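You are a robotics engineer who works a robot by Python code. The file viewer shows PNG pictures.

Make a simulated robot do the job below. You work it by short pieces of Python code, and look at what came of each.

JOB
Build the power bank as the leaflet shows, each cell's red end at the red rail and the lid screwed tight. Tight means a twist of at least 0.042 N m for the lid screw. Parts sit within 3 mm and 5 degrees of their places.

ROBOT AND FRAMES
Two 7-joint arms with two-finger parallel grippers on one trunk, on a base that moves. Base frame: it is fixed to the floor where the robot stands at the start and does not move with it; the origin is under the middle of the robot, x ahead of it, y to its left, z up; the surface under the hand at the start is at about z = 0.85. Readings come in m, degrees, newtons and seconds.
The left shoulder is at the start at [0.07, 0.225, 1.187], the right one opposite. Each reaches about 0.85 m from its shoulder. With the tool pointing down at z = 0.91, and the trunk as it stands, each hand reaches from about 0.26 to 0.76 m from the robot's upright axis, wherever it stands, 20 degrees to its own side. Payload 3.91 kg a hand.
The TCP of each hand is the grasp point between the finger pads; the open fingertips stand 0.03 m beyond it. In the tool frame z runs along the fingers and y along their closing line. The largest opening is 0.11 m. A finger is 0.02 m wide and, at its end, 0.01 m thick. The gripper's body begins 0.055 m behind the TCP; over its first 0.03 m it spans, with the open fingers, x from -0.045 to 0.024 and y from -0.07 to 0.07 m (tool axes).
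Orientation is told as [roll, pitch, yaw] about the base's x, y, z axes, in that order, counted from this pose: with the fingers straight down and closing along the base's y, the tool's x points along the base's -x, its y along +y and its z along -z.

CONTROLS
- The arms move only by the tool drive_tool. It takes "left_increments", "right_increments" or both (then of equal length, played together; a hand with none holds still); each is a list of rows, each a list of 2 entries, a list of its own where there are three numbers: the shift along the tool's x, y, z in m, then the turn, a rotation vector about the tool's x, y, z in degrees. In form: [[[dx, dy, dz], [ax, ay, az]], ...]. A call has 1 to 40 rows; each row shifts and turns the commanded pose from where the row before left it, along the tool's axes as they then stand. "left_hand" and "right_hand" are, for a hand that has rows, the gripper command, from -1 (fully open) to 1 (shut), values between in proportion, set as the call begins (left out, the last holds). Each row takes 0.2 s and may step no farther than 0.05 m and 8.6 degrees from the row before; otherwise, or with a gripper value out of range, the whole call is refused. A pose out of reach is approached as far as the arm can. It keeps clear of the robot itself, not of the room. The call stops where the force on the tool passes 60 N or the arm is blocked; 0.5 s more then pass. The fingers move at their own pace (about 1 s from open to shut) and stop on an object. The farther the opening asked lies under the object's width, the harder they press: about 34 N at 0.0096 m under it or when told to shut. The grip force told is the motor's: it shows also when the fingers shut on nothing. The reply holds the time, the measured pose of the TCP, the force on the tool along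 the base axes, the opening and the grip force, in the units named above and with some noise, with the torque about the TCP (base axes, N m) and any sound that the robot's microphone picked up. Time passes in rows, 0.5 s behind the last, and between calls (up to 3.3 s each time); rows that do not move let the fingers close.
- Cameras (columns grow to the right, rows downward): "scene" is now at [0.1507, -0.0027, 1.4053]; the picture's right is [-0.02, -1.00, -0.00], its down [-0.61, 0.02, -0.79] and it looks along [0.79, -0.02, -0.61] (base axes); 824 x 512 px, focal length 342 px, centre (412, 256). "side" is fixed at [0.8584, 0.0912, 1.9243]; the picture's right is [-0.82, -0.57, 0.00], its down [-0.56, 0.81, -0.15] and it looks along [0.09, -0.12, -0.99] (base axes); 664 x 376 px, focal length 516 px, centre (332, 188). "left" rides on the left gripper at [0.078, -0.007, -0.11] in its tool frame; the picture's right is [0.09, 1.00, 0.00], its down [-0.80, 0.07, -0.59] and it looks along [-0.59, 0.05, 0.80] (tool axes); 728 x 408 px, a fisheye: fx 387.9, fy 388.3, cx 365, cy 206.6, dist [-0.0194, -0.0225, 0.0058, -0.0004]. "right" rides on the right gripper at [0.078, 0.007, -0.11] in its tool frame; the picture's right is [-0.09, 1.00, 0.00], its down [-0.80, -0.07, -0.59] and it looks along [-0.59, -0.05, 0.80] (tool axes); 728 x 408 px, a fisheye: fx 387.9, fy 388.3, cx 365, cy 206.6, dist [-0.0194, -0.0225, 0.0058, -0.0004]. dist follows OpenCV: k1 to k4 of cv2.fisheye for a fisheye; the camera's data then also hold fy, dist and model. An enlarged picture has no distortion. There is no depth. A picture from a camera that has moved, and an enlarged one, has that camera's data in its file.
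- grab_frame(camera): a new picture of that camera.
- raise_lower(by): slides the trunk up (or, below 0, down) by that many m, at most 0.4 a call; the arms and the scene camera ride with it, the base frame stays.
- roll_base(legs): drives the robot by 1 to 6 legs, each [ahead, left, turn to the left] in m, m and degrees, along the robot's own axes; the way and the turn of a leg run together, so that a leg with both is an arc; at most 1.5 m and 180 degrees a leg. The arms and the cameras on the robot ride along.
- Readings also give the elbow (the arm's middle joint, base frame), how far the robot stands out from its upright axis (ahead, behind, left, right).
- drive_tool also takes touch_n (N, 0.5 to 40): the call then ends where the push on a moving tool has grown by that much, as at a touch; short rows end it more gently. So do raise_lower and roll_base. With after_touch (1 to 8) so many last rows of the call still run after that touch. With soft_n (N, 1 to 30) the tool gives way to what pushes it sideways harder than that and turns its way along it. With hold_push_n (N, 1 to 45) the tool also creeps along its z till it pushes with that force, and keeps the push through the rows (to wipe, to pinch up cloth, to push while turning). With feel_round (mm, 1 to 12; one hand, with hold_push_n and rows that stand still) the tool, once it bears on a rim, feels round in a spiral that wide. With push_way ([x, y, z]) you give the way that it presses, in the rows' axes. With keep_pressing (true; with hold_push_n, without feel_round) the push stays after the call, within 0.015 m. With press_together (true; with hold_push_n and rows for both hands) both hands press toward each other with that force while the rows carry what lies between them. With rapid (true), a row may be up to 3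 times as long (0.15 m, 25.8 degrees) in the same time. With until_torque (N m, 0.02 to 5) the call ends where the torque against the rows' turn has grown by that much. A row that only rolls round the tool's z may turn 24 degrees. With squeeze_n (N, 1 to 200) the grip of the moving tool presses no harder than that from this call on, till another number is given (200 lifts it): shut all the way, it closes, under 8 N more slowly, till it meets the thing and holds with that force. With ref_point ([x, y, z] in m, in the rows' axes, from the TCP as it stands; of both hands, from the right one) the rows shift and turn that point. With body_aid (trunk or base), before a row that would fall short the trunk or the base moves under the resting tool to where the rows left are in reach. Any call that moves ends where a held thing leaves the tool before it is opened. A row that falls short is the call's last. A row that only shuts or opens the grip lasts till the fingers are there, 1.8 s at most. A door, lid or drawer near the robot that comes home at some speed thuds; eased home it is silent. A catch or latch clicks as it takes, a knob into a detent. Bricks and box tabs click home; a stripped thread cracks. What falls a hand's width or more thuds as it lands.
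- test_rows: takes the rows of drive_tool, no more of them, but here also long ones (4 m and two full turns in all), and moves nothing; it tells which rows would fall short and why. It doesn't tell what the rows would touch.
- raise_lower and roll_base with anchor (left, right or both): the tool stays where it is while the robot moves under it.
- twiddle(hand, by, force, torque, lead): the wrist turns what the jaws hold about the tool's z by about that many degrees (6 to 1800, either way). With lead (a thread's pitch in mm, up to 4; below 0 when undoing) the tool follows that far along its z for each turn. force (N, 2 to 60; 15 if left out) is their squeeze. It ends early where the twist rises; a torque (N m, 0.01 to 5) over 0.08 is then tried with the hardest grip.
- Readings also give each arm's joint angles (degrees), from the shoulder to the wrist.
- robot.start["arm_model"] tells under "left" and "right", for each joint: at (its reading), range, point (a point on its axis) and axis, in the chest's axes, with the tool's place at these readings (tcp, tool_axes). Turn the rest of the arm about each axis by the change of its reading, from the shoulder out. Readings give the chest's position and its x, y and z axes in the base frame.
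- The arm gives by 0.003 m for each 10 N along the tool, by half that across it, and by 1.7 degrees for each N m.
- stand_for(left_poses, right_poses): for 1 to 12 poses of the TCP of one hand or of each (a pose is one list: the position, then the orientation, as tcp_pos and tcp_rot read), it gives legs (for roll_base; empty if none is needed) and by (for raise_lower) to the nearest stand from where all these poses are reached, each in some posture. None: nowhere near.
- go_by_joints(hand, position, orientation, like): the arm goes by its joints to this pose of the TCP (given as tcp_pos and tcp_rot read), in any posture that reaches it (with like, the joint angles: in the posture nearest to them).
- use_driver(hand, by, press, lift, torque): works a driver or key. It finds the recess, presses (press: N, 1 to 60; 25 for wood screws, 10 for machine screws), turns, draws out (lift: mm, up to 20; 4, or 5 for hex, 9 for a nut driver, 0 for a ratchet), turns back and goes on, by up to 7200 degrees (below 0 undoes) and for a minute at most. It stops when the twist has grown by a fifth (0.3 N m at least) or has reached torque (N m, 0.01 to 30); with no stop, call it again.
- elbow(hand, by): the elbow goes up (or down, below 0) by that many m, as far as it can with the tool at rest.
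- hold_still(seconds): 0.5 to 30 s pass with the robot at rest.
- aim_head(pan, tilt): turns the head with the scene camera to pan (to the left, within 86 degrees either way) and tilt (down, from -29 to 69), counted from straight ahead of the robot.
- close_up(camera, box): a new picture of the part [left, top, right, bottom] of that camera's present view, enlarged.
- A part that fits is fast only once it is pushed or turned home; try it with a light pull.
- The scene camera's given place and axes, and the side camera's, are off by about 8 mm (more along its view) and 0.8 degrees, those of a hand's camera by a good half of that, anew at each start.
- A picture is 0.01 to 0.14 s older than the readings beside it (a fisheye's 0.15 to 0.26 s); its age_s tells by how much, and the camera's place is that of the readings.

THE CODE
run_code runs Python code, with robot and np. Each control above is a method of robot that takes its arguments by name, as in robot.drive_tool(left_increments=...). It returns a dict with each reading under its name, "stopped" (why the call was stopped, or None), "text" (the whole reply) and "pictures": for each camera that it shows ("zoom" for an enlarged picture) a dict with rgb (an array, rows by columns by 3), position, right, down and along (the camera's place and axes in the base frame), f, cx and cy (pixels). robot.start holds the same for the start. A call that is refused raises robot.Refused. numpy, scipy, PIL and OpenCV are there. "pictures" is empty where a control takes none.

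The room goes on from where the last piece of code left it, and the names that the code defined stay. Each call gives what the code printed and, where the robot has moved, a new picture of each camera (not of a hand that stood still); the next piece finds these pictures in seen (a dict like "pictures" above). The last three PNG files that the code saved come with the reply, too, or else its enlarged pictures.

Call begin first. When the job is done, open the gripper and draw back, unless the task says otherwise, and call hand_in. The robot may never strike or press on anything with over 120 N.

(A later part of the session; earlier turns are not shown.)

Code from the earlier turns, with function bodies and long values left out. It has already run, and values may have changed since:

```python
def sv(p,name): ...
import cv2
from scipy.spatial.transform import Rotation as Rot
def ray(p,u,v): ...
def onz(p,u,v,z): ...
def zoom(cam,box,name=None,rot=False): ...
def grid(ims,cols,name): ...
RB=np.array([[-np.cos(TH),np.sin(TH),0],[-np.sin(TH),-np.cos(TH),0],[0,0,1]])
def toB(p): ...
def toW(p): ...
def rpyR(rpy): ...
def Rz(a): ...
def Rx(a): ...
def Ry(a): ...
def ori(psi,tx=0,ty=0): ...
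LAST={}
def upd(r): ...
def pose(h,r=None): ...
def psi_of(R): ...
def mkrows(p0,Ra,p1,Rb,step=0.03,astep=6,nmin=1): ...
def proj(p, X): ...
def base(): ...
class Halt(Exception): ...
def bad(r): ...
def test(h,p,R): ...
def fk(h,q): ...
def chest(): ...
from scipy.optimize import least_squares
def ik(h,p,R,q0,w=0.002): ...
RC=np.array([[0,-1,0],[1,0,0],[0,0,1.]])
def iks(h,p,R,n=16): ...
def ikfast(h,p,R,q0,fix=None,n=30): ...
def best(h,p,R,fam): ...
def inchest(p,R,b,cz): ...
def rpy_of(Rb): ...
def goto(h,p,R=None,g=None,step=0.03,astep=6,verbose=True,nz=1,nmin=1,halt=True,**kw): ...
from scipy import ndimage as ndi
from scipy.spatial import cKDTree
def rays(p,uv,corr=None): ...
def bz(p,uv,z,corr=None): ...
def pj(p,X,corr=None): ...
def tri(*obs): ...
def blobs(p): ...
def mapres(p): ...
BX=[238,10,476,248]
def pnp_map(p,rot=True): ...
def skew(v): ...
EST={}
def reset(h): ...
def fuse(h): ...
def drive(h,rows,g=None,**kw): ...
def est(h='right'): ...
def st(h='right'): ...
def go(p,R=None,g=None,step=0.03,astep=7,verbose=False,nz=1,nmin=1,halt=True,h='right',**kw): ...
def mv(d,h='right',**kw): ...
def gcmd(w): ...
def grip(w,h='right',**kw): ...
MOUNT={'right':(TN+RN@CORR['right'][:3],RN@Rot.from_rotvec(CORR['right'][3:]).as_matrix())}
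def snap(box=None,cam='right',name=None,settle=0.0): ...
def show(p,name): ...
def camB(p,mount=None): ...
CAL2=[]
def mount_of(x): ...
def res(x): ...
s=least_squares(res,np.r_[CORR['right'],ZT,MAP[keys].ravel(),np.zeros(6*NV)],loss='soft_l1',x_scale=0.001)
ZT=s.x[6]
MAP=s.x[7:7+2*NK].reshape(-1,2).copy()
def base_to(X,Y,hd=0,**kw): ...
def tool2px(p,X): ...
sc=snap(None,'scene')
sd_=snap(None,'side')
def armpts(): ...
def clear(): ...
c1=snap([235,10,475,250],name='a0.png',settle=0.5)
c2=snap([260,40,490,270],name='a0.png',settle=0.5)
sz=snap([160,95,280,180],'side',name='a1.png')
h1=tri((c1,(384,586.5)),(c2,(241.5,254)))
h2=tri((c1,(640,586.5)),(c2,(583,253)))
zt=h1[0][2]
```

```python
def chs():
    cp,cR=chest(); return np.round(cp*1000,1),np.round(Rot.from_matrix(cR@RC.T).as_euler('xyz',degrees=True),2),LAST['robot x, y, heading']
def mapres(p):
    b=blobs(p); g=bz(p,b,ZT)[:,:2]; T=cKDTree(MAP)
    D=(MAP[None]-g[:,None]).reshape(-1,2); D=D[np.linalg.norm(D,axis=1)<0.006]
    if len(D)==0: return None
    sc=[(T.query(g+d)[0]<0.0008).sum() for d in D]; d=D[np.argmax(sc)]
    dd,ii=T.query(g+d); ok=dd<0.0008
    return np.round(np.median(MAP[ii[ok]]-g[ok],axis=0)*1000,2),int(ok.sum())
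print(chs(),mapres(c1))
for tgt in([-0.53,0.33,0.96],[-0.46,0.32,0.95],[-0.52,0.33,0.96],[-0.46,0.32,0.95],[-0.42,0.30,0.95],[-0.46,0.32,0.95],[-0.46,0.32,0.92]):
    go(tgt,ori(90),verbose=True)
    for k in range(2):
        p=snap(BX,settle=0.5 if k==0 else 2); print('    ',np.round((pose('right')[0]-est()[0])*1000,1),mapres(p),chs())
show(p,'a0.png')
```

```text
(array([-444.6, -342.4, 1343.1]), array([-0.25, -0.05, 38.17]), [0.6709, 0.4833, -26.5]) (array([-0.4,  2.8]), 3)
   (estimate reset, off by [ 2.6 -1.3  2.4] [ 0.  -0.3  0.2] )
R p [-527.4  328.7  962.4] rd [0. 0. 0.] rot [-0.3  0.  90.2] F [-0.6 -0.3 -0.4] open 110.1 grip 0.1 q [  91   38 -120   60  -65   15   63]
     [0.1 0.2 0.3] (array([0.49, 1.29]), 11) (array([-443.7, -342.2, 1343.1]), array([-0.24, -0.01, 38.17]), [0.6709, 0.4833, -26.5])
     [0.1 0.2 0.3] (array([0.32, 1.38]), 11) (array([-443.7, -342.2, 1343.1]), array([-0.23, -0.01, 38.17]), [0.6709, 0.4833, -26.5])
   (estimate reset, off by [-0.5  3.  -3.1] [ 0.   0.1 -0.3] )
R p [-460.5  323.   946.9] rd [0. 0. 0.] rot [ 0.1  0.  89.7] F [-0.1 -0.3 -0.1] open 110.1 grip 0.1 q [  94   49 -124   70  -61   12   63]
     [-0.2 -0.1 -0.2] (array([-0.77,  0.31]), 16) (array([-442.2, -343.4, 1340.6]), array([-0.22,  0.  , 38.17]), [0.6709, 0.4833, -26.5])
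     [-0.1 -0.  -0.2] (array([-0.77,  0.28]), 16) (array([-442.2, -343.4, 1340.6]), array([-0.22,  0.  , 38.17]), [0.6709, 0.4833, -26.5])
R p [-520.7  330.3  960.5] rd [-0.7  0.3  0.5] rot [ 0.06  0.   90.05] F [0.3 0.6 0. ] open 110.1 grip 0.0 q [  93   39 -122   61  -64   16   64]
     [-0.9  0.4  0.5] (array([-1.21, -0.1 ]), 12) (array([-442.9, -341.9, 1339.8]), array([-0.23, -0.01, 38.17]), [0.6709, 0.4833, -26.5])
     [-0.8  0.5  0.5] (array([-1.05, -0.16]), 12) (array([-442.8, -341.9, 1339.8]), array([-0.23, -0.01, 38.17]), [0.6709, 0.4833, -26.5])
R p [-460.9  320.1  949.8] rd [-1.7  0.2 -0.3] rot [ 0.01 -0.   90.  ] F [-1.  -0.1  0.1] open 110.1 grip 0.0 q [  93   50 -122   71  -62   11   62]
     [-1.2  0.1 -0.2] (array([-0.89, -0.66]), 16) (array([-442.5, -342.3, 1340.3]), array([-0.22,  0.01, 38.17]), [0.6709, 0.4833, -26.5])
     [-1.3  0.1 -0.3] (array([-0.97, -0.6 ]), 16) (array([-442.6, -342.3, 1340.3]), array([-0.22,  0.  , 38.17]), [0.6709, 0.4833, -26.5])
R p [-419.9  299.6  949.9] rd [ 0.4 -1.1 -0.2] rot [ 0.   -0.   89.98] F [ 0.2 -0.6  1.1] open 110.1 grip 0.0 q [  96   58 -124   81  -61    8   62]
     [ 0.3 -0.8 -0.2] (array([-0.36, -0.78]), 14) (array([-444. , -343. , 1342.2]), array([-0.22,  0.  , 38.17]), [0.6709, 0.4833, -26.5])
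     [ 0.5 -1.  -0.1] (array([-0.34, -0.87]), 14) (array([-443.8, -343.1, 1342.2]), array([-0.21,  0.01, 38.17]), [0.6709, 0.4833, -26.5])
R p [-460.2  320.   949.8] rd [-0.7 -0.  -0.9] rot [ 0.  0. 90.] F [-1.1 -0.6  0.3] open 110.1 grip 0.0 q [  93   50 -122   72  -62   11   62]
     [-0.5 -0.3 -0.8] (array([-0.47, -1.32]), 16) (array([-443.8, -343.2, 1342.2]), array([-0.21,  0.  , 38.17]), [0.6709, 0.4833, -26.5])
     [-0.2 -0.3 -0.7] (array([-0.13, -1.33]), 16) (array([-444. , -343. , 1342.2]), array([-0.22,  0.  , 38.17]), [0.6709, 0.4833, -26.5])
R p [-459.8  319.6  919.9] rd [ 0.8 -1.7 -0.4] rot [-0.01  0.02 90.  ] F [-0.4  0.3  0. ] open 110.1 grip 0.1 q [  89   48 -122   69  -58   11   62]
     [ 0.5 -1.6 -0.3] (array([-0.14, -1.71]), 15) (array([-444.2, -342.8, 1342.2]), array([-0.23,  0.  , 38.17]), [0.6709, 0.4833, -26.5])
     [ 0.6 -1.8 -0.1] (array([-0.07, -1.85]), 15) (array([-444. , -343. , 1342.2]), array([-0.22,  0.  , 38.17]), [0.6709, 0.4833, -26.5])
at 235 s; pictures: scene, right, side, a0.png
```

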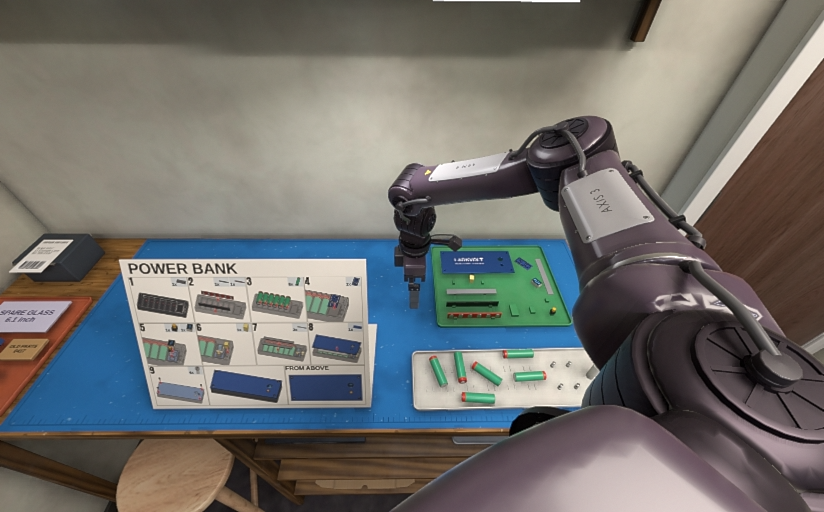

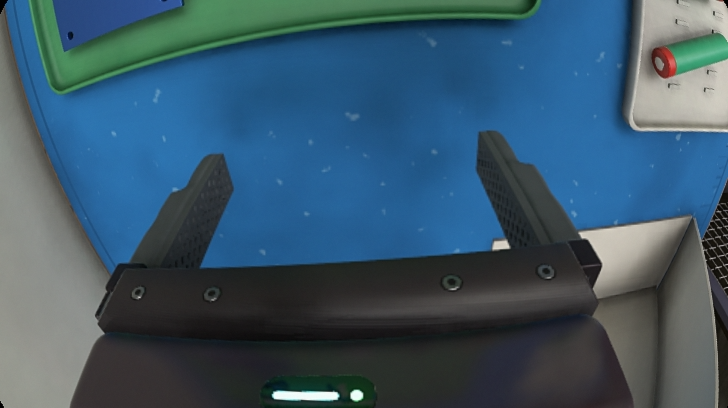

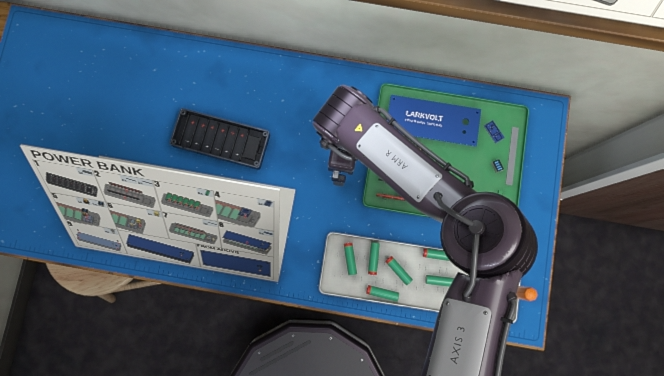

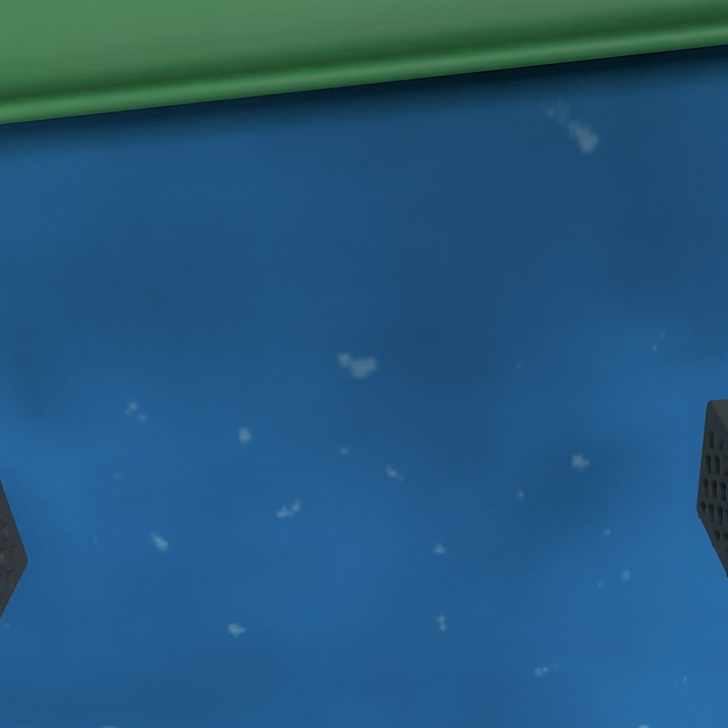

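```python
def fuse(h):
    e=EST[h]; p,R=pose(h); F=RB.T@np.array(LAST[h+'_ft_force'])
    y=np.r_[p-e['p'],Rot.from_matrix(R@e['R'].T).as_rotvec()]
    if np.linalg.norm(F)>3.5: return
    if np.linalg.norm(y[:3])>0.006 or np.linalg.norm(y[3:])>np.radians(1.2):
        print('   (estimate reset, off by',np.round(y[:3]*1000,1),np.round(np.degrees(y[3:]),1),')'); reset(h); return
    newp=np.linalg.norm(p-e['lp'])>0.0003; newR=np.linalg.norm(Rot.from_matrix(R@e['lR'].T).as_rotvec())>np.radians(0.13)
    Rm=np.diag([0.0009**2 if newp else 1]*3+[np.radians(0.14)**2 if newR else 1]*3)
    K=e['P']@np.linalg.inv(e['P']+Rm); dx=K@y
    e['p']=e['p']+dx[:3]; e['R']=Rot.from_rotvec(dx[3:]).as_matrix()@e['R']; e['P']=(np.eye(6)-K)@e['P']
    if newp: e['lp']=p.copy()
    if newR: e['lR']=R.copy()
go([-0.38,0.31,1.0],ori(90))
upd(robot.raise_lower(by=-0.025))
base_to(-0.50,-0.335,40); st(); print(clear())
go([-0.60,0.32,0.97],ori(85),verbose=True,g=gcmd(0.10)); print(clear())
go([-0.69,0.307,0.95],ori(85),verbose=True); print(clear())
c3=snap([220,20,500,300],name='a0.png',settle=0.5)
```

```text
base [-0.495 -0.332 39.9  ] None chest z 1.3185
R p [-453.7  326.4  975.6] rd [0. 0. 0.] rot [ 0.1  0.1 91.5] F [-0.4  0.2 -0.5] open 110.1 grip 0.0 q [ 104   66 -125   84  -68    8   56]
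[np.float64(0.108), np.float64(0.308)]
R p [-600.2  319.3  969.3] rd [-0.4 -0.4 -0.8] rot [-0.11  0.04 85.18] F [-0.2  0.1 -1.2] open 100.3 grip 0.0 q [  97   42 -120   71  -68   13   74]
[np.float64(0.078), np.float64(0.367)]
R p [-690.5  306.7  950.1] rd [-1.2 -0.8 -0.4] rot [ 0.05  0.03 84.98] F [ 0.  -0.7  0.5] open 100.3 grip 0.0 q [  91   26 -117   55  -68   16   77]
[np.float64(0.075), np.float64(0.397)]
at 244 s; pictures: scene, right, left, side, a0.png
```

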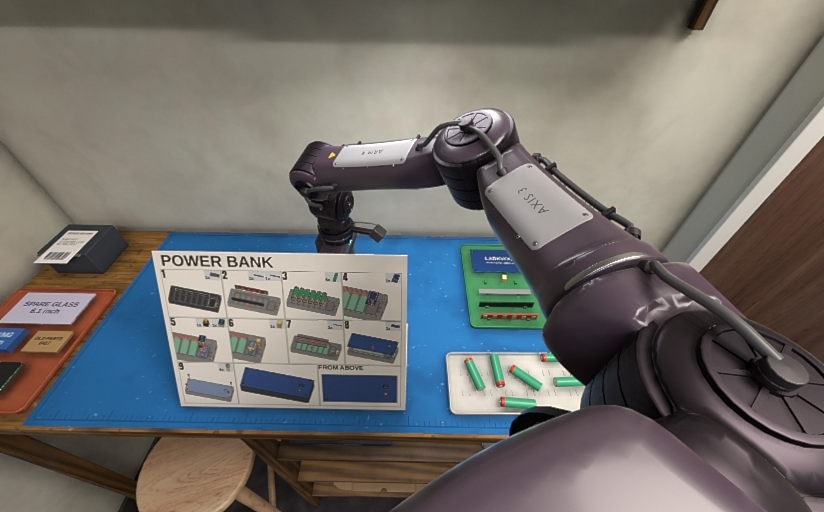

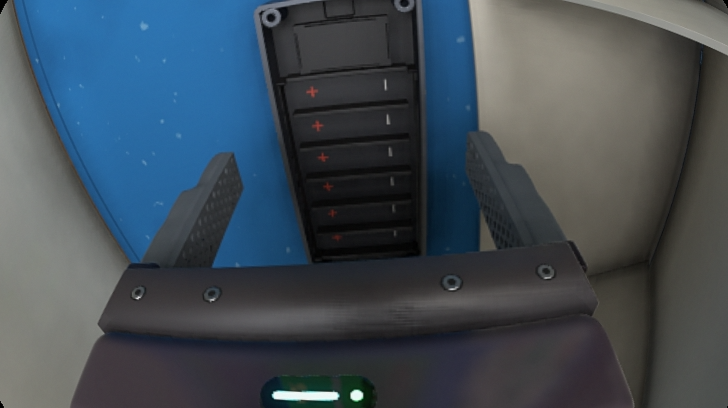

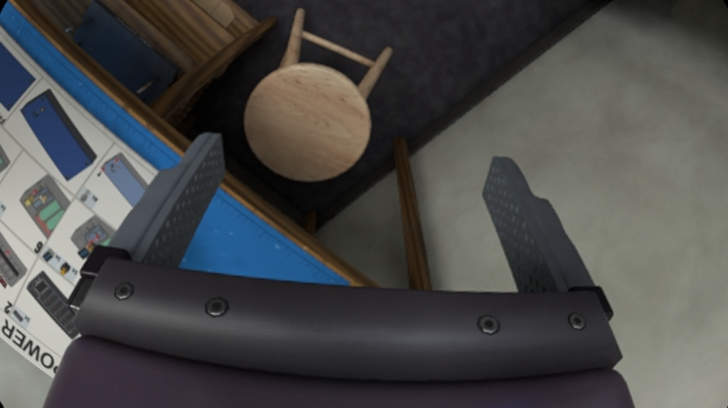

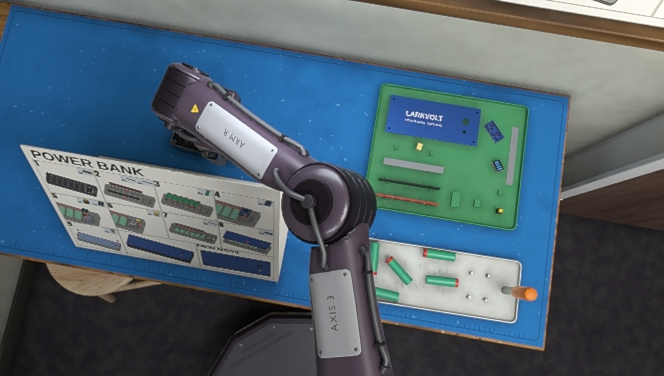

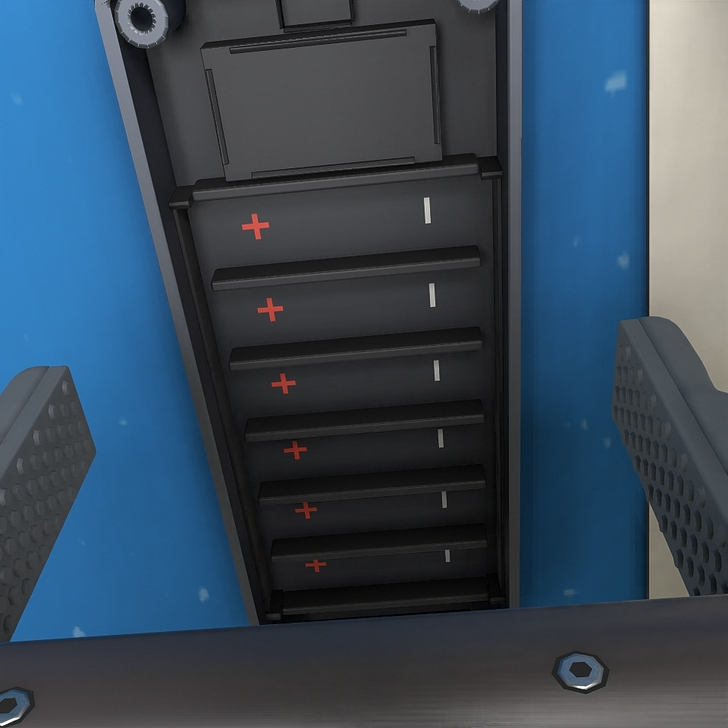

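```python
a=bz(c3,(97,10),0.875);b=bz(c3,(249,620),0.875);c=bz(c3,(522,10),0.875);d=bz(c3,(519,605),0.875);print(a,b,c,d)
ang=np.degrees(np.arctan2(*((a+c)/2-(b+d)/2)[[1,0]])); print(ang, np.degrees(np.arctan2(*(a-b)[[1,0]])),np.degrees(np.arctan2(*(c-d)[[1,0]])))
yc=(np.interp(-0.705,[b[0],a[0]],[b[1],a[1]])+np.interp(-0.705,[d[0],c[0]],[d[1],c[1]]))/2; print(yc)
CASE0=(-0.705,yc,90+np.degrees(np.arctan2(*(a-b)[[1,0]])))
go([-0.705,yc,0.925],ori(CASE0[2]),verbose=True);print(clear())
go([-0.705,yc,0.889],touch_n=4,step=0.01,verbose=True);print(clear())
grip(0,squeeze_n=20); st()
mv([0,0,12],step=0.004,touch_n=8,nz=3,verbose=True)
```

```text
[-0.6256  0.344   0.875 ] [-0.7889  0.3573  0.875 ] [-0.6398  0.2632  0.875 ] [-0.7972  0.2761  0.875 ]
-4.653628239534815 -4.651481604123931 -4.65585428719488
0.3094849286328339
R p [-705.3  309.5  925. ] rd [-1.1 -0.2 -0.3] rot [ 0.02 -0.05 85.32] F [-0.3  0.  -0.2] open 100.3 grip 0.0 q [  88   21 -118   47  -66   18   75]
[np.float64(0.062), np.float64(0.4)]
R p [-705.1  309.6  889. ] rd [-0.4  0.7 -0.1] rot [ 0.02 -0.05 85.31] F [ 0.5 -0.1  0.2] open 100.3 grip 0.1 q [  83   18 -119   41  -63   18   74]
[np.float64(0.037), np.float64(0.4)]
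R p [-705.2  309.7  888.9] rd [-0.9  0.4 -0.2] rot [-0.01 -0.06 85.32] F [ 0.1 -1.4  0.3] open 81.7 grip 18.5 q [  83   17 -120   40  -63   19   74]
R p [-705.5  309.7  900.8] rd [-1.7 -0.1 -0.7] rot [-0.01 -0.06 85.32] F [ 0.8  0.1 -1.8] open 81.7 grip 18.0 q [  85   18 -122   42  -63   20   75]
at 250 s; pictures: scene, right, side
```

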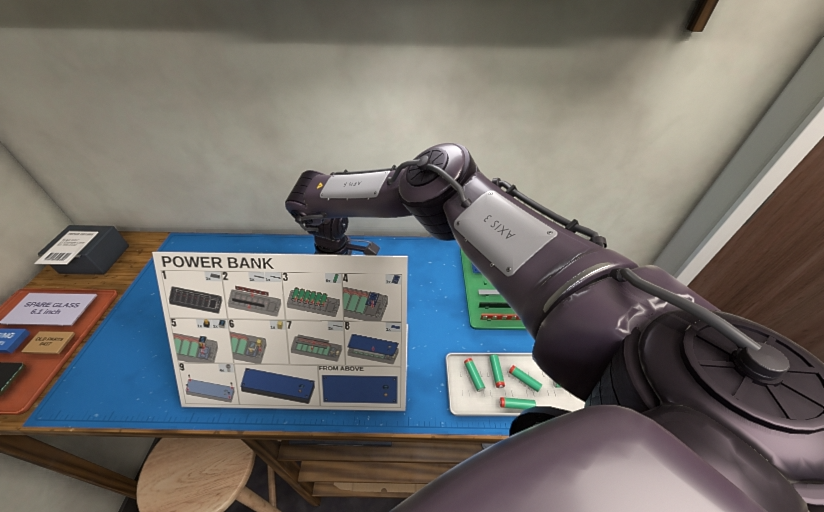

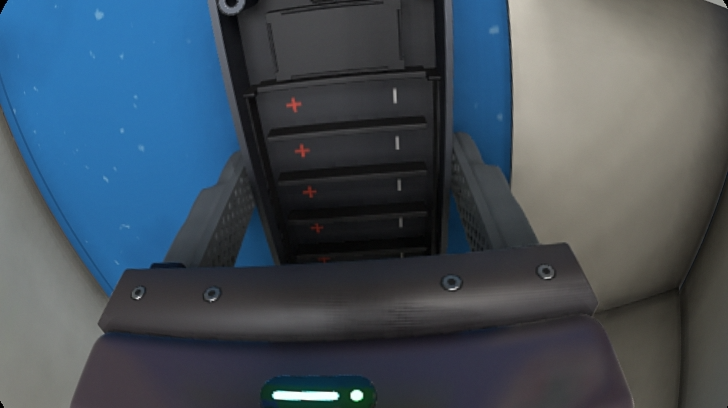

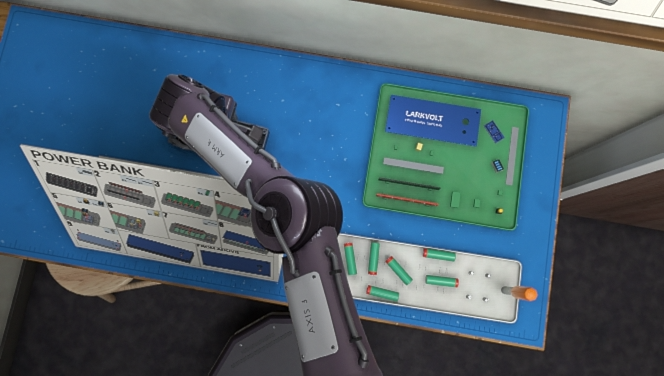

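```python
mv([0,15,15],step=0.01)
go([-0.505,0.335,0.915],ori(90),step=0.015,verbose=True)
go([-0.505,0.335,0.893],step=0.008)
r=go([-0.505,0.335,0.886],step=0.001,touch_n=3,halt=False,verbose=True)
grip(0.11); st()
go([-0.505,0.335,0.96],step=0.02,verbose=True)
```

```text
R p [-504.9  335.1  915. ] rd [0.3 0.4 0.1] rot [-0.02  0.04 90.  ] F [-0.9  0.3 -2.4] open 81.7 grip 18.3 q [  91   54 -122   73  -60    9   61]
R p [-505.6  334.8  888.3] rd [0. 0. 0.] rot [-0.1  0.  89.7] F [0.6 0.1 0.2] open 81.7 grip 18.1 q [  87   52 -122   69  -57   10   61] STOP: stopped in row 6 (right hand): the force on the tool changed by as much as was asked; the commanded pose now lies on the row's line, as far along as the tool got
    ["stopped in row 6 (right hand): the force on the tool changed by as much as was asked; the commanded pose now lies on the row's line, as far along as the tool got"]
R p [-505.7  334.9  888.4] rd [-0.2  0.1  0.1] rot [-0.14  0.04 89.7 ] F [-0.9  0.4  0.2] open 109.8 grip 0.1 q [  87   52 -122   69  -58   10   61]
R p [-504.4  335.3  959.7] rd [ 1.7  0.8 -0.8] rot [-0.12  0.05 89.7 ] F [ 0.7  0.3 -0.2] open 109.8 grip 0.0 q [  96   57 -119   76  -67    9   60]
at 262 s; pictures: scene, right, side
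```

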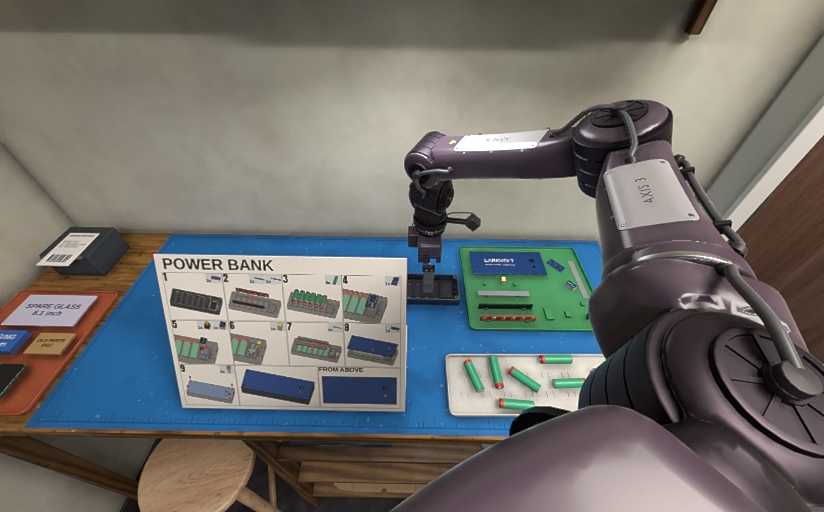

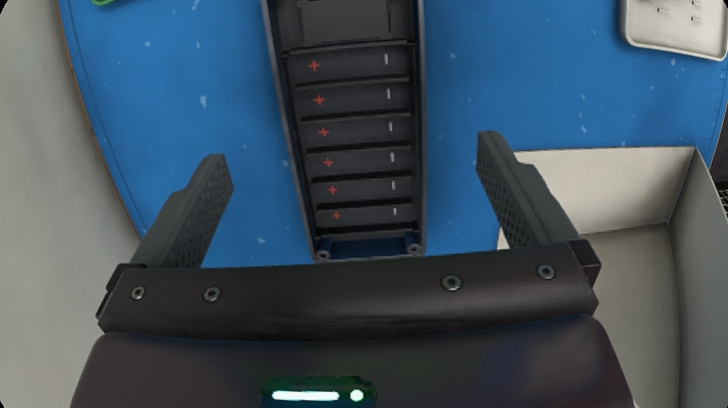

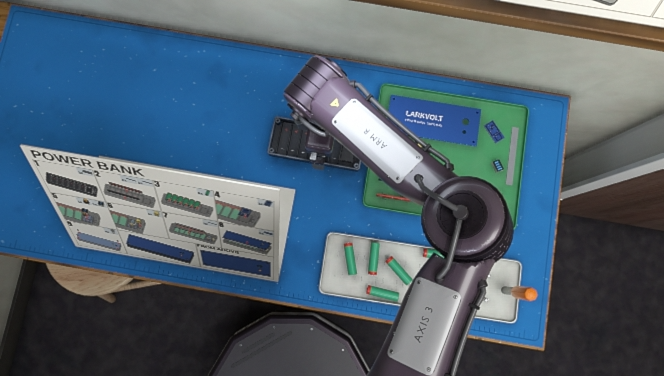

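```python
WB=[150,0,570,290]
def view(*boxes,settle=0.5):
    upd(robot.hold_still(seconds=settle)); w=snap(WB); w['z']=[snap(b) for b in boxes]; return w
def reach(p,R):
    cp,cR=chest(); m,q,e=best('right',cR.T@(np.array(p)-cp),cR.T@R,'up'); return int(m),None if q is None else int(q[3])
SV=[]
for x,y,z,psi in [(-0.55,0.335,0.93,90),(-0.49,0.335,0.93,90),(-0.44,0.335,0.93,90),(-0.44,0.335,0.93,180),(-0.50,0.335,0.93,180),(-0.57,0.335,0.93,180),(-0.57,0.335,0.93,260),(-0.46,0.335,0.93,260),(-0.5,0.335,0.98,130),(-0.57,0.345,0.93,0),(-0.5,0.345,0.93,0),(-0.44,0.345,0.93,0)]:
    if psi==0 and x==-0.57: go([-0.5,0.345,0.95],ori(60))
    go([x,y,z],ori(psi)); SV.append(view([250,10,470,230])); print(psi,LAST['right_joint angles'],clear())
def gam(im,g=0.55): return (255*(np.asarray(im)/255.)**g).astype('uint8')
grid([gam(SV[k]['z'][0]['rgb']) for k in(2,3,10,11)],2,'a0.png'); show(SV[1],'a1.png')
```

```text
90 [90.4, 48.5, -117.5, 69.8, -63.7, 9.2, 63.1] [np.float64(0.1), np.float64(0.338)]
90 [92.2, 57.6, -119.2, 75.2, -63.2, 7.7, 58.8] [np.float64(0.115), np.float64(0.316)]
90 [95.2, 64.2, -123.5, 78.3, -61.9, 7.8, 54.9] [np.float64(0.135), np.float64(0.3)]
180 [95.7, 64.3, -124.0, 78.3, -61.9, 8.1, -35.2] [np.float64(0.136), np.float64(0.3)]
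180 [93.1, 55.3, -121.3, 74.2, -62.5, 9.3, -29.8] [np.float64(0.113), np.float64(0.324)]
180 [90.6, 44.3, -118.7, 66.3, -63.7, 11.4, -25.9] [np.float64(0.098), np.float64(0.356)]
260 [94.8, 42.8, -126.8, 68.4, -59.4, 15.0, -101.6] [np.float64(0.095), np.float64(0.368)]
260 [98.6, 60.8, -127.4, 78.2, -61.2, 9.9, -112.2] [np.float64(0.124), np.float64(0.309)]
130 [91.1, 60.2, -105.0, 77.3, -76.2, 3.3, 16.9] [np.float64(0.115), np.float64(0.302)]
0 [77.2, 45.7, -91.1, 59.5, -76.4, -2.5, 143.1] [np.float64(0.091), np.float64(0.314)]
0 [75.3, 57.3, -89.8, 68.4, -75.5, -2.9, 140.1] [np.float64(0.094), np.float64(0.271)]
0 [73.5, 66.4, -89.1, 73.6, -74.2, -2.3, 136.3] [np.float64(0.118), np.float64(0.252)]
at 294 s; pictures: scene, right, side, a0.png, a1.png
```

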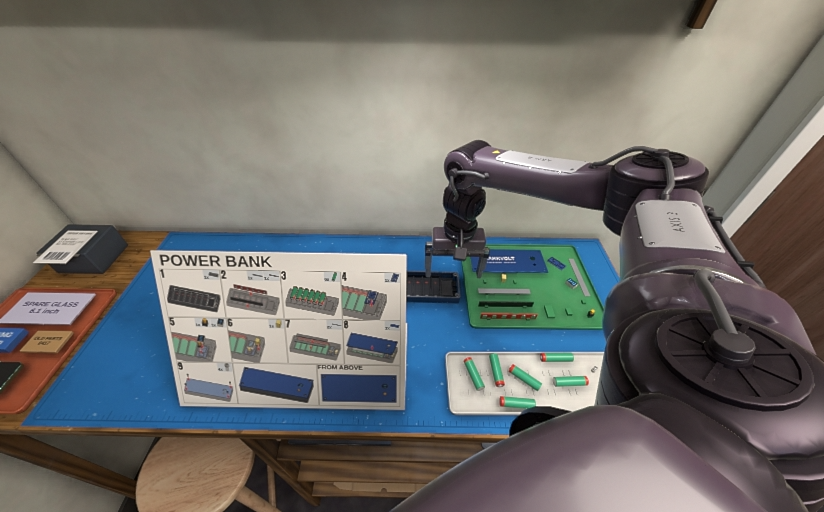

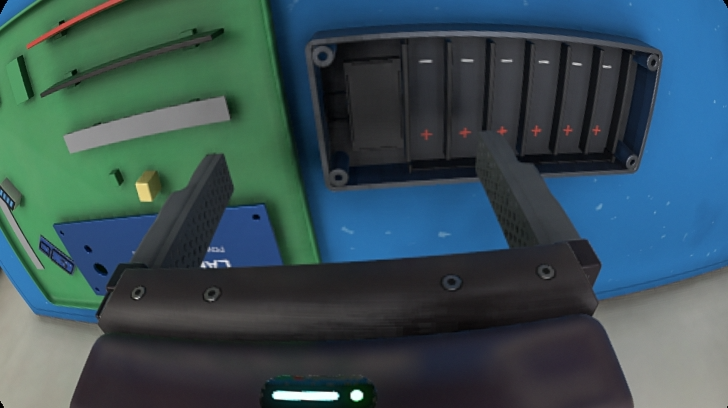

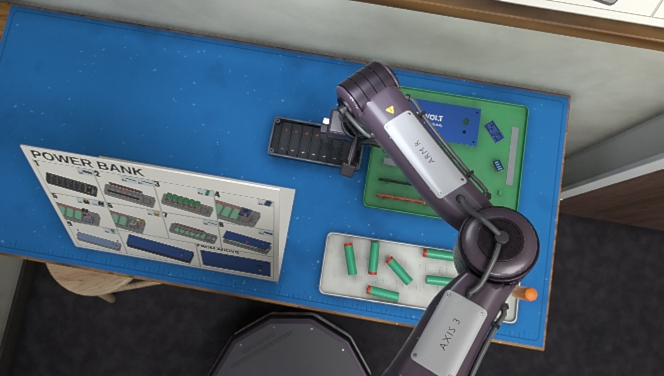

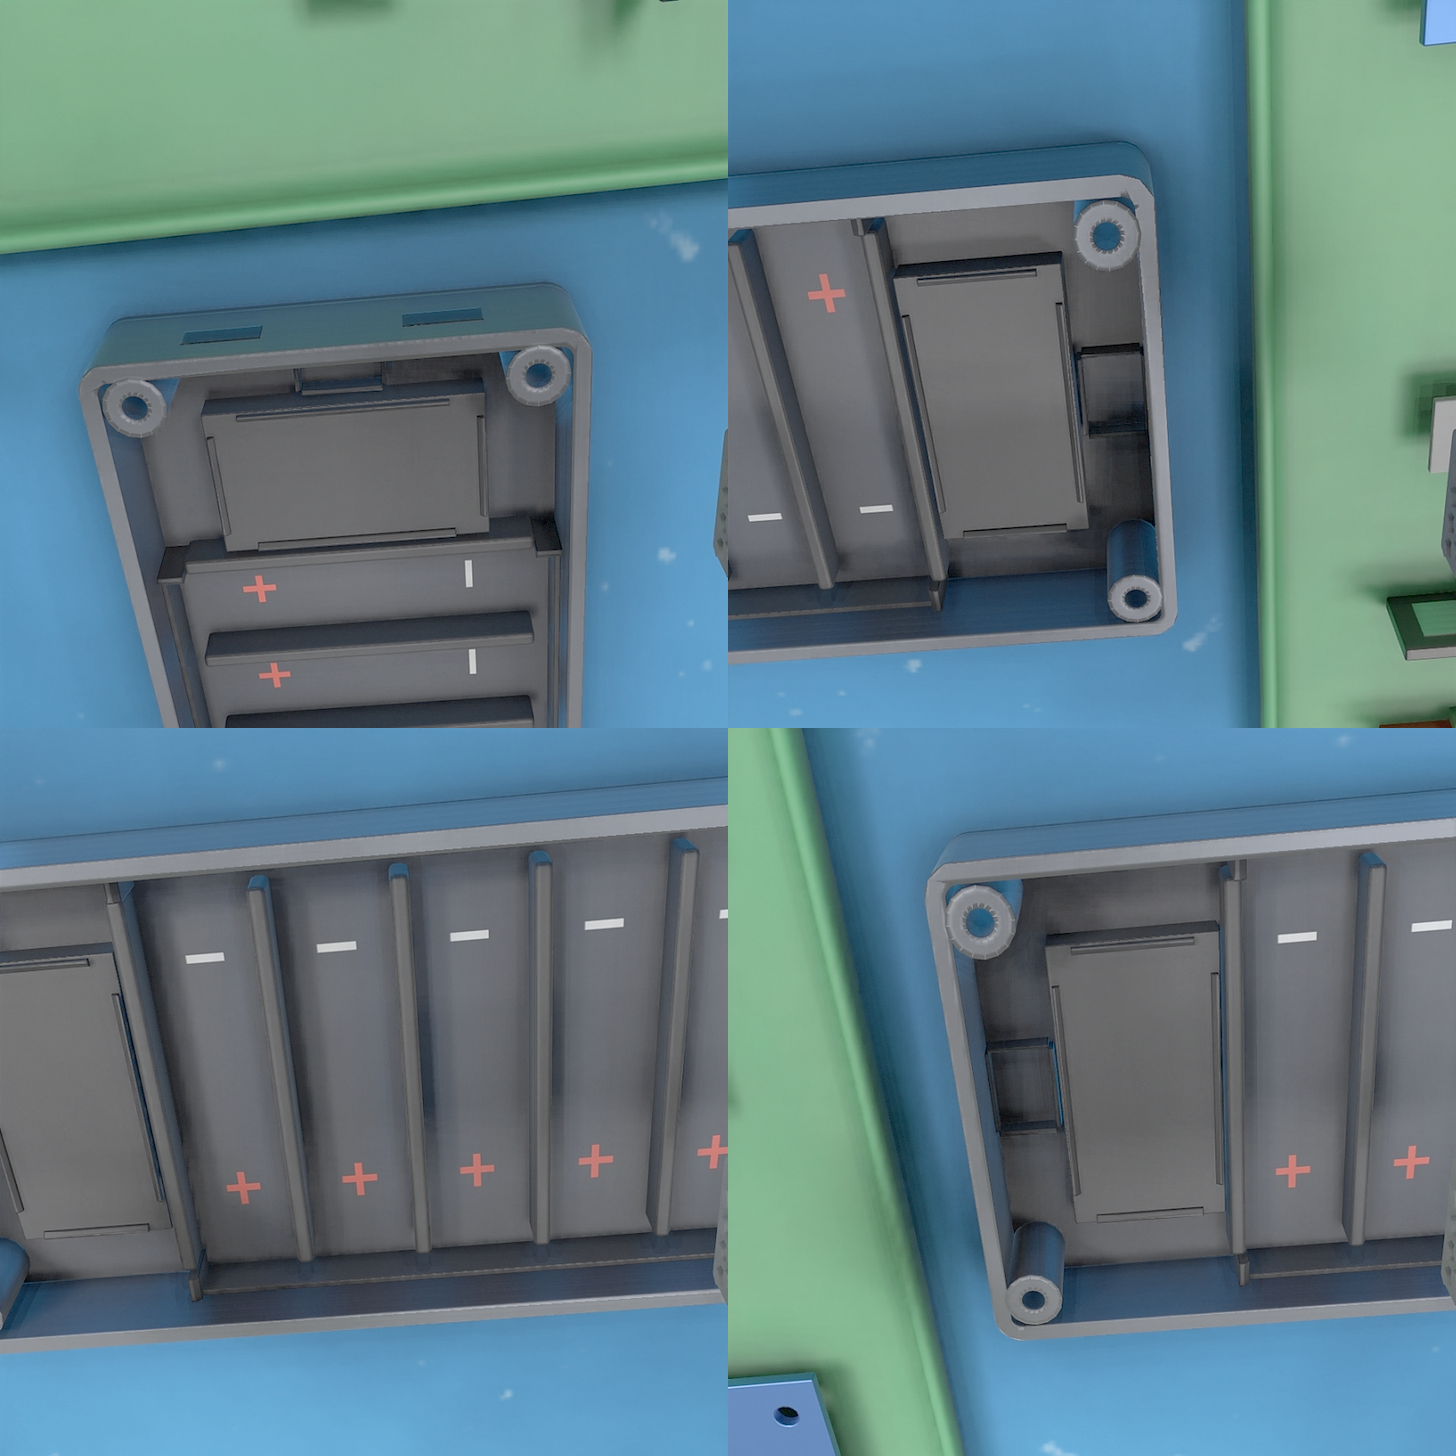

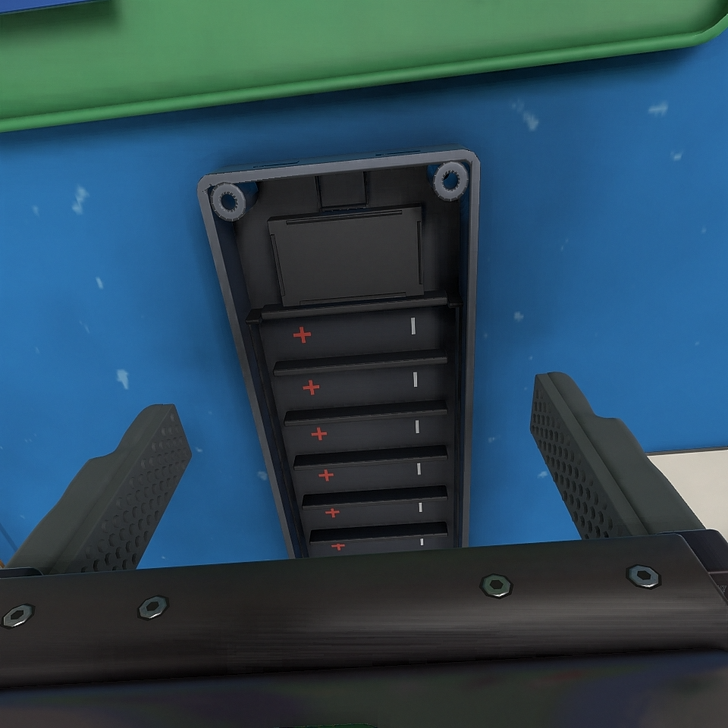

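```python
def blobs(p):
    sc=p['f']/1163.
    im=np.asarray(p['rgb']).astype(float); r=im[...,0]
    k=int(45*sc)|1
    bg=cv2.medianBlur(np.asarray(p['rgb']).astype('uint8'),min(k,99)).astype(float)
    blue=(bg[...,2]>bg[...,1]*1.15)&(bg[...,1]>bg[...,0]*1.5)&(bg[...,2]>75)
    sm=ndi.gaussian_filter(im,(1,1,0))
    blue&=(sm[...,2]>sm[...,0]*1.15)&(sm[...,2]>bg[...,2]*0.85)&(sm[...,2]>sm[...,1]*1.05)
    blue=ndi.binary_erosion(blue,iterations=max(4,int(9*sc)))
    d=ndi.gaussian_filter(r-bg[...,0],max(0.8,1.2*sc))
    lab,n=ndi.label(d>8); out=[]
    for i,sl in enumerate(ndi.find_objects(lab),1):
        m=lab[sl]==i; dd=d[sl]
        if 12*sc*sc<m.sum()<1500*sc*sc and dd[m].max()>17 and blue[sl][m].all():
            m2=m&(dd>0.3*dd[m].max()); yy,xx=np.nonzero(m2); w=dd[m2]; out.append([(xx*w).sum()/w.sum()+0.5+sl[1].start,(yy*w).sum()/w.sum()+0.5+sl[0].start])
    return np.array(out).reshape(-1,2)
VW=CAL2+SV
BL=[blobs(c) for c in VW]; print([len(b) for b in BL])
M=[m for m in MAP]; obs=[]
order=list(range(len(CAL2)))+[len(CAL2)+k for k in(2,3,1,11,10,4,8,7,0,5,6,9)]
for v in order:
    c=VW[v]; g=bz(c,BL[v],ZT)[:,:2]; ok=(g[:,0]<-0.39)&(g[:,0]>-0.75)&(g[:,1]>0.17)&(g[:,1]<0.5); g=g[ok]; b=BL[v][ok]
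    Mx=np.array(M);T=cKDTree(Mx)
    D=(Mx[None]-g[:,None]).reshape(-1,2); D=D[np.linalg.norm(D,axis=1)<0.004]
    sc=[np.exp(-(T.query(g+d)[0]/0.0007)**2).sum() for d in D]; d=D[np.argmax(sc)]
    dd,ii=T.query(g+d)
    for j in range(len(g)):
        if dd[j]<0.0013: obs.append((v,ii[j],*b[j]))
        elif dd[j]>0.0025: M.append(g[j]+d); obs.append((v,len(M)-1,*b[j]))
obs=np.array(obs); cnt=np.bincount(obs[:,1].astype(int),minlength=len(M)); keep=np.nonzero(cnt>=2)[0]; idx={k:i for i,k in enumerate(keep)}
obs=np.array([[v,idx[int(k)],u,w] for v,k,u,w in obs if int(k) in idx]); NK=len(keep);NV=len(VW)
obsv=[obs[obs[:,0]==v][:,1:] for v in range(NV)]; print(NK,[len(o) for o in obsv])
def res(x):
    m=mount_of(x); X=np.c_[x[7:7+2*NK].reshape(-1,2),np.full(NK,x[6])]; dv=x[7+2*NK:].reshape(NV,6); o=[]
    for v in range(NV):
        p=dict(VW[v]); p['tcp']=p['tcp']+dv[v,:3]; p['R']=Rot.from_rotvec(dv[v,3:]).as_matrix()@p['R']
        o.append(((pj(p,X[obsv[v][:,0].astype(int)],m)-obsv[v][:,1:])/0.4).ravel())
    o.append((dv/np.array([0.0007]*3+[np.radians(0.12)]*3)).ravel())
    return np.concatenate(o)
x0=np.r_[s.x[:7],np.array(M)[keep].ravel(),np.zeros(6*NV)]
s2=least_squares(res,x0,loss='soft_l1',x_scale=0.001,max_nfev=25)
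print(s2.x[:3]*1000,np.degrees(s2.x[3:6]),s2.x[6],np.median(np.abs(s2.fun)))
C=np.linalg.inv(s2.jac.T@s2.jac); sd=np.sqrt(np.diag(C))[:7]; print('sd',sd[:3]*1000,np.degrees(sd[3:6]),sd[6]*1000)
dv=s2.x[7+2*NK:].reshape(NV,6); print(np.round(np.c_[dv[:,:3]*1000,np.degrees(dv[:,3:])],2)[len(CAL2):]); print(mount_of(s2.x))
```

```text
[16, 27, 21, 19, 16, 16, 14, 17, 23, 22, 12, 26, 16, 18, 21, 19, 18, 17, 12, 13, 8, 8, 15, 14, 11, 25, 18, 16, 11]
46 [15, 27, 21, 19, 16, 16, 14, 17, 21, 22, 12, 25, 16, 18, 21, 18, 18, 16, 11, 11, 8, 8, 8, 14, 11, 19, 16, 16, 11]
[ 4.8687  0.5396 -7.7566] [0.2338 0.3432 0.0085] 0.8527390296039743 0.14939417448765369
sd [0.3088 0.6192 0.9607] [0.0329 0.0961 0.124 ] 1.0040662022406268
[[-0.04 -0.38 -0.37  0.07  0.17 -0.09]
 [-0.22  1.08  0.27  0.09  0.08 -0.01]
 [ 0.1   0.14 -1.65 -0.04  0.02 -0.06]
 [ 0.83 -0.1   0.51 -0.06 -0.02 -0.03]
 [-0.26  0.55  0.21 -0.08 -0.01 -0.03]
 [ 0.55  0.56  0.22 -0.07 -0.04 -0.01]
 [ 0.01 -0.89  0.35 -0.02 -0.05 -0.2 ]
 [-0.03  1.48  0.19  0.01 -0.01  0.19]
 [ 0.19 -0.36 -0.48  0.05 -0.08  0.03]
 [-0.05  0.26 -0.22  0.01 -0.01  0.05]
 [ 0.22  0.14  0.18 -0.02  0.03  0.09]
 [ 0.32 -1.36  0.3  -0.06 -0.    0.11]]
(array([ 0.0813,  0.0123, -0.1164]), array([[-0.0845, -0.8034, -0.5895],
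       [ 0.9964, -0.0716, -0.0453],
       [-0.0058, -0.5912,  0.8065]]))
at 294 s; pictures: none, as the robot has not moved
```

```python
MOUNT['right']=mount_of(s2.x); ZT=s2.x[6]; MAP=s2.x[7:7+2*NK].reshape(-1,2).copy()
def setpose(w,tcp,R):
    w['tcp'],w['R']=tcp,R
    for z in w.get('z',[]): z['tcp'],z['R']=tcp,R
for v in range(NV): setpose(VW[v],VW[v]['tcp']+dv[v,:3],Rot.from_rotvec(dv[v,3:]).as_matrix()@VW[v]['R'])
def loc(w,verbose=True,apply=True):
    T=cKDTree(MAP); U=[]
    b=blobs(w); g=bz(w,b,ZT)[:,:2] if len(b) else np.zeros((0,2))
    D=(MAP[None]-g[:,None]).reshape(-1,2); D=D[np.linalg.norm(D,axis=1)<0.005]
    if len(D)<3: print('loc: too few'); return None
    sc=[np.exp(-(T.query(g+d)[0]/0.0007)**2).sum() for d in D]; d=D[np.argmax(sc)]
    dd,ii=T.query(g+d); ok=dd<0.0015
    if ok.sum()<4: print('loc: too few',ok.sum()); return None
    X=np.c_[MAP[ii[ok]],np.full(ok.sum(),ZT)]; uv=b[ok]; t0,R0_=w['tcp'],w['R']
    def f(x):
        p=dict(w);p['tcp']=t0+x[:3];p['R']=Rot.from_rotvec(x[3:]).as_matrix()@R0_
        return np.r_[((pj(p,X)-uv)/0.25).ravel(),x[:3]/0.002,x[3:]/np.radians(0.15)]
    s=least_squares(f,np.r_[d,0,0,0,0],loss='soft_l1',x_scale=0.001)
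    sd=np.sqrt(np.diag(np.linalg.inv(s.jac.T@s.jac)))
    setpose(w,t0+s.x[:3],Rot.from_rotvec(s.x[3:]).as_matrix()@R0_); w['n']=int(ok.sum())
    if verbose: print('  loc n',ok.sum(),'d',np.round(s.x[:3]*1000,2),np.round(np.degrees(s.x[3:]),2),'sd',np.round(sd[:3]*1000,2),'res',round(float(np.median(np.abs(s.fun[:-6])))*0.25,2))
    if apply:
        e=EST['right']; e['p']=w['tcp'].copy(); e['R']=w['R'].copy(); e['P']=np.diag([0.0001**2]*3+[np.radians(0.03)**2]*3)
    return s.x
FR=dict(o=np.array([0,0,ZT]),a=0.0)
def c2b(X,fr=None):
    fr=fr or FR; return fr['o']+(np.array(X,float)/1000)@Rz(fr['a']).T
def b2c(X,fr=None):
    fr=fr or FR; return (np.array(X,float)-fr['o'])@Rz(fr['a'])*1000
def ortho(p,x0,x1,y0,y1,z,ppm=10,fr=None,g=0.6,gridmm=5,label=None,polys=()):
    xs=x0+(np.arange(int((x1-x0)*ppm))+0.5)/ppm; ys=y1-(np.arange(int((y1-y0)*ppm))+0.5)/ppm
    XX,YY=np.meshgrid(xs,ys); uv=pj(p,c2b(np.c_[XX.ravel(),YY.ravel(),np.full(XX.size,z)],fr)).reshape(*XX.shape,2).astype(np.float32)-0.5
    im=gam(cv2.remap(np.asarray(p['rgb']).astype('uint8'),uv[...,0],uv[...,1],cv2.INTER_CUBIC),g).copy()
    if gridmm:
        for x in np.arange(np.ceil(x0/gridmm),x1/gridmm)*gridmm:
            u=int(round((x-x0)*ppm)); cv2.line(im,(u,0),(u,7),(255,255,0),1)
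            if round(x/gridmm)%2==0: cv2.putText(im,f'{x:g}',(u-10,18),0,0.36,(255,255,0),1)
            for y in np.arange(np.ceil(y0/gridmm),y1/gridmm)*gridmm: cv2.circle(im,(u,int(round((y1-y)*ppm))),1,(255,255,0),-1)
        for y in np.arange(np.ceil(y0/gridmm),y1/gridmm)*gridmm:
            v=int(round((y1-y)*ppm)); cv2.line(im,(0,v),(7,v),(255,255,0),1)
            if round(y/gridmm)%2==0: cv2.putText(im,f'{y:g}',(9,v+4),0,0.36,(255,255,0),1)
    for P_ in polys:
        q=np.array([[(a-x0)*ppm-0.5,(y1-b)*ppm-0.5] for a,b in P_]); cv2.polylines(im,[np.round(q*16).astype(np.int32)],True,(255,0,255),1,cv2.LINE_AA,4)
    if label: cv2.putText(im,label,(30,im.shape[0]-8),0,0.5,(255,255,255),1)
    return im
zz=lambda k:SV[k]['z'][0]
hRB=tri((zz(2),(135,407.5)),(zz(3),(1106.5-728,234)),(zz(11),(1033.5-728,1299-728))); hRF=tri((zz(2),(538.5,374)),(zz(3),(1135.5-728,597)),(zz(11),(980-728,921-728)))
print(hRB,hRF)
FR=dict(o=(hRB[0]+hRF[0])/2*[1,1,0]+[-0.09,0,ZT],a=0.0); zh=(hRB[0][2]-ZT)*1000; print(zh)
grid([ortho(zz(k),-100,-70,-45,45,zh,8,label=str(k)) for k in(0,5,6,9)]+[ortho(zz(k),70,100,-45,45,zh,8,label=str(k)) for k in(3,11)],6,'a0.png')
```

```text
(array([-0.4303,  0.3679,  0.8747]), array([0.04, 0.11, 0.14])) (array([-0.4305,  0.3029,  0.8745]), array([0.09, 0.2 , 0.14]))
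21.936997712877158
at 294 s; pictures: a0.png
```

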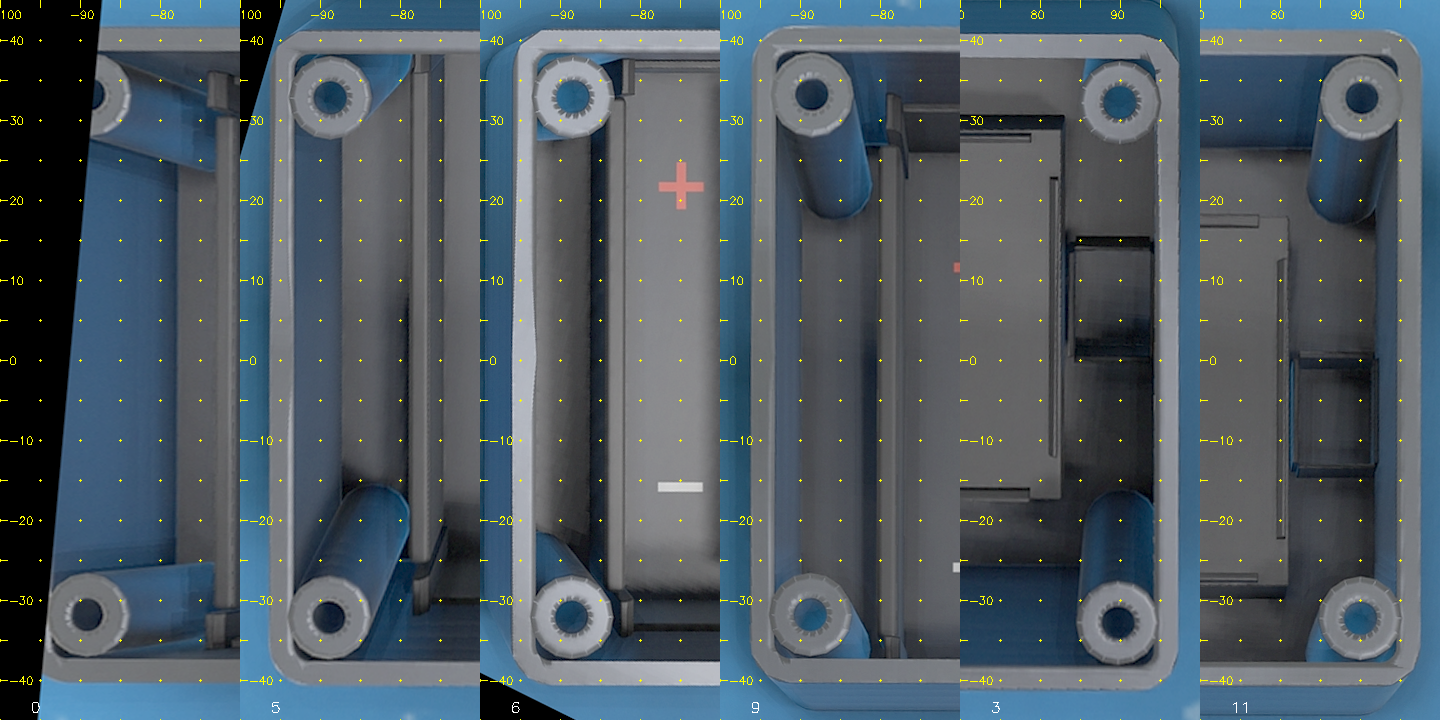

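```python
FR=dict(o=c2b([0.65,0.27,0]),a=-0.18); print(FR)
def tc(*obs):
    X,e=tri(*obs); return np.round(b2c(X),1),e
print('seat BR',tc((zz(3),(333,265)),(zz(11),(349,494)),(zz(2),(203,415))))
print('seat BL',tc((zz(3),(166,277)),(zz(11),(498,484))))
print('seat FR',tc((zz(3),(361,528)),(zz(11),(319,217)),(zz(2),(484,393))))
print('seat FL',tc((zz(3),(219,538)),(zz(11),(490,203))))
print('plus6',tc((zz(3),(98,293)),(zz(11),(564,443)),(zz(2),(260,589))))
print('minus6',tc((zz(3),(148,509)),(zz(11),(569,209)),(zz(2),(468.5,573.5))))
print('rib',tc((zz(3),(98,587)),(zz(11),(642,135)),(zz(2),(531,632))))
go([-0.46,0.345,0.915],ori(0),verbose=True)
v1=view([290,80,410,200],[380,90,500,210]); loc(v1)
go([-0.475,0.362,0.915],ori(90),verbose=True)
v2=view([300,70,420,190],[400,70,520,190]); loc(v2)
grid([gam(z['rgb']) for z in v1['z']+v2['z']],2,'a0.png')
```

```text
{'o': array([-0.5198,  0.3357,  0.8527]), 'a': -0.18}
seat BR (array([81.2, 24.6,  8.6]), array([0.06, 0.14, 0.13]))
seat BL (array([53.6, 24.9,  8.7]), array([0.07, 0.07]))
seat FR (array([ 81.1, -24.8,   8.5]), array([0.13, 0.13, 0.21]))
seat FL (array([ 53.9, -24.8,   8.5]), array([0.11, 0.11]))
plus6 (array([40.3, 21. ,  1.9]), array([0.21, 0.24, 0.03]))
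minus6 (array([ 40.2, -21. ,   1.8]), array([0.19, 0.14, 0.12]))
rib (array([ 29.9, -32.9,   9.3]), array([0.97, 0.68, 0.5 ]))
R p [-460.   344.8  915.1] rd [-0.2 -1.2  0.7] rot [-0.   -0.   -0.01] F [-0.1  1.2 -0.1] open 109.8 grip 0.0 q [ 72  62 -89  70 -73  -3 137]
  loc n 13 d [-0.14 -0.25  0.4 ] [-0.04  0.03  0.09] sd [0.07 0.07 0.09] res 0.06
R p [-475.   362.1  915. ] rd [-0.5  1.7  0.8] rot [ 0.   -0.02 89.99] F [ 0.1 -1.   1.2] open 109.8 grip 0.1 q [  81   57 -104   64  -68    4   49]
  loc n 10 d [-0.67  1.23  0.03] [-0.05  0.05 -0.14] sd [0.09 0.13 0.06] res 0.06
at 300 s; pictures: scene, right, side, a0.png
```

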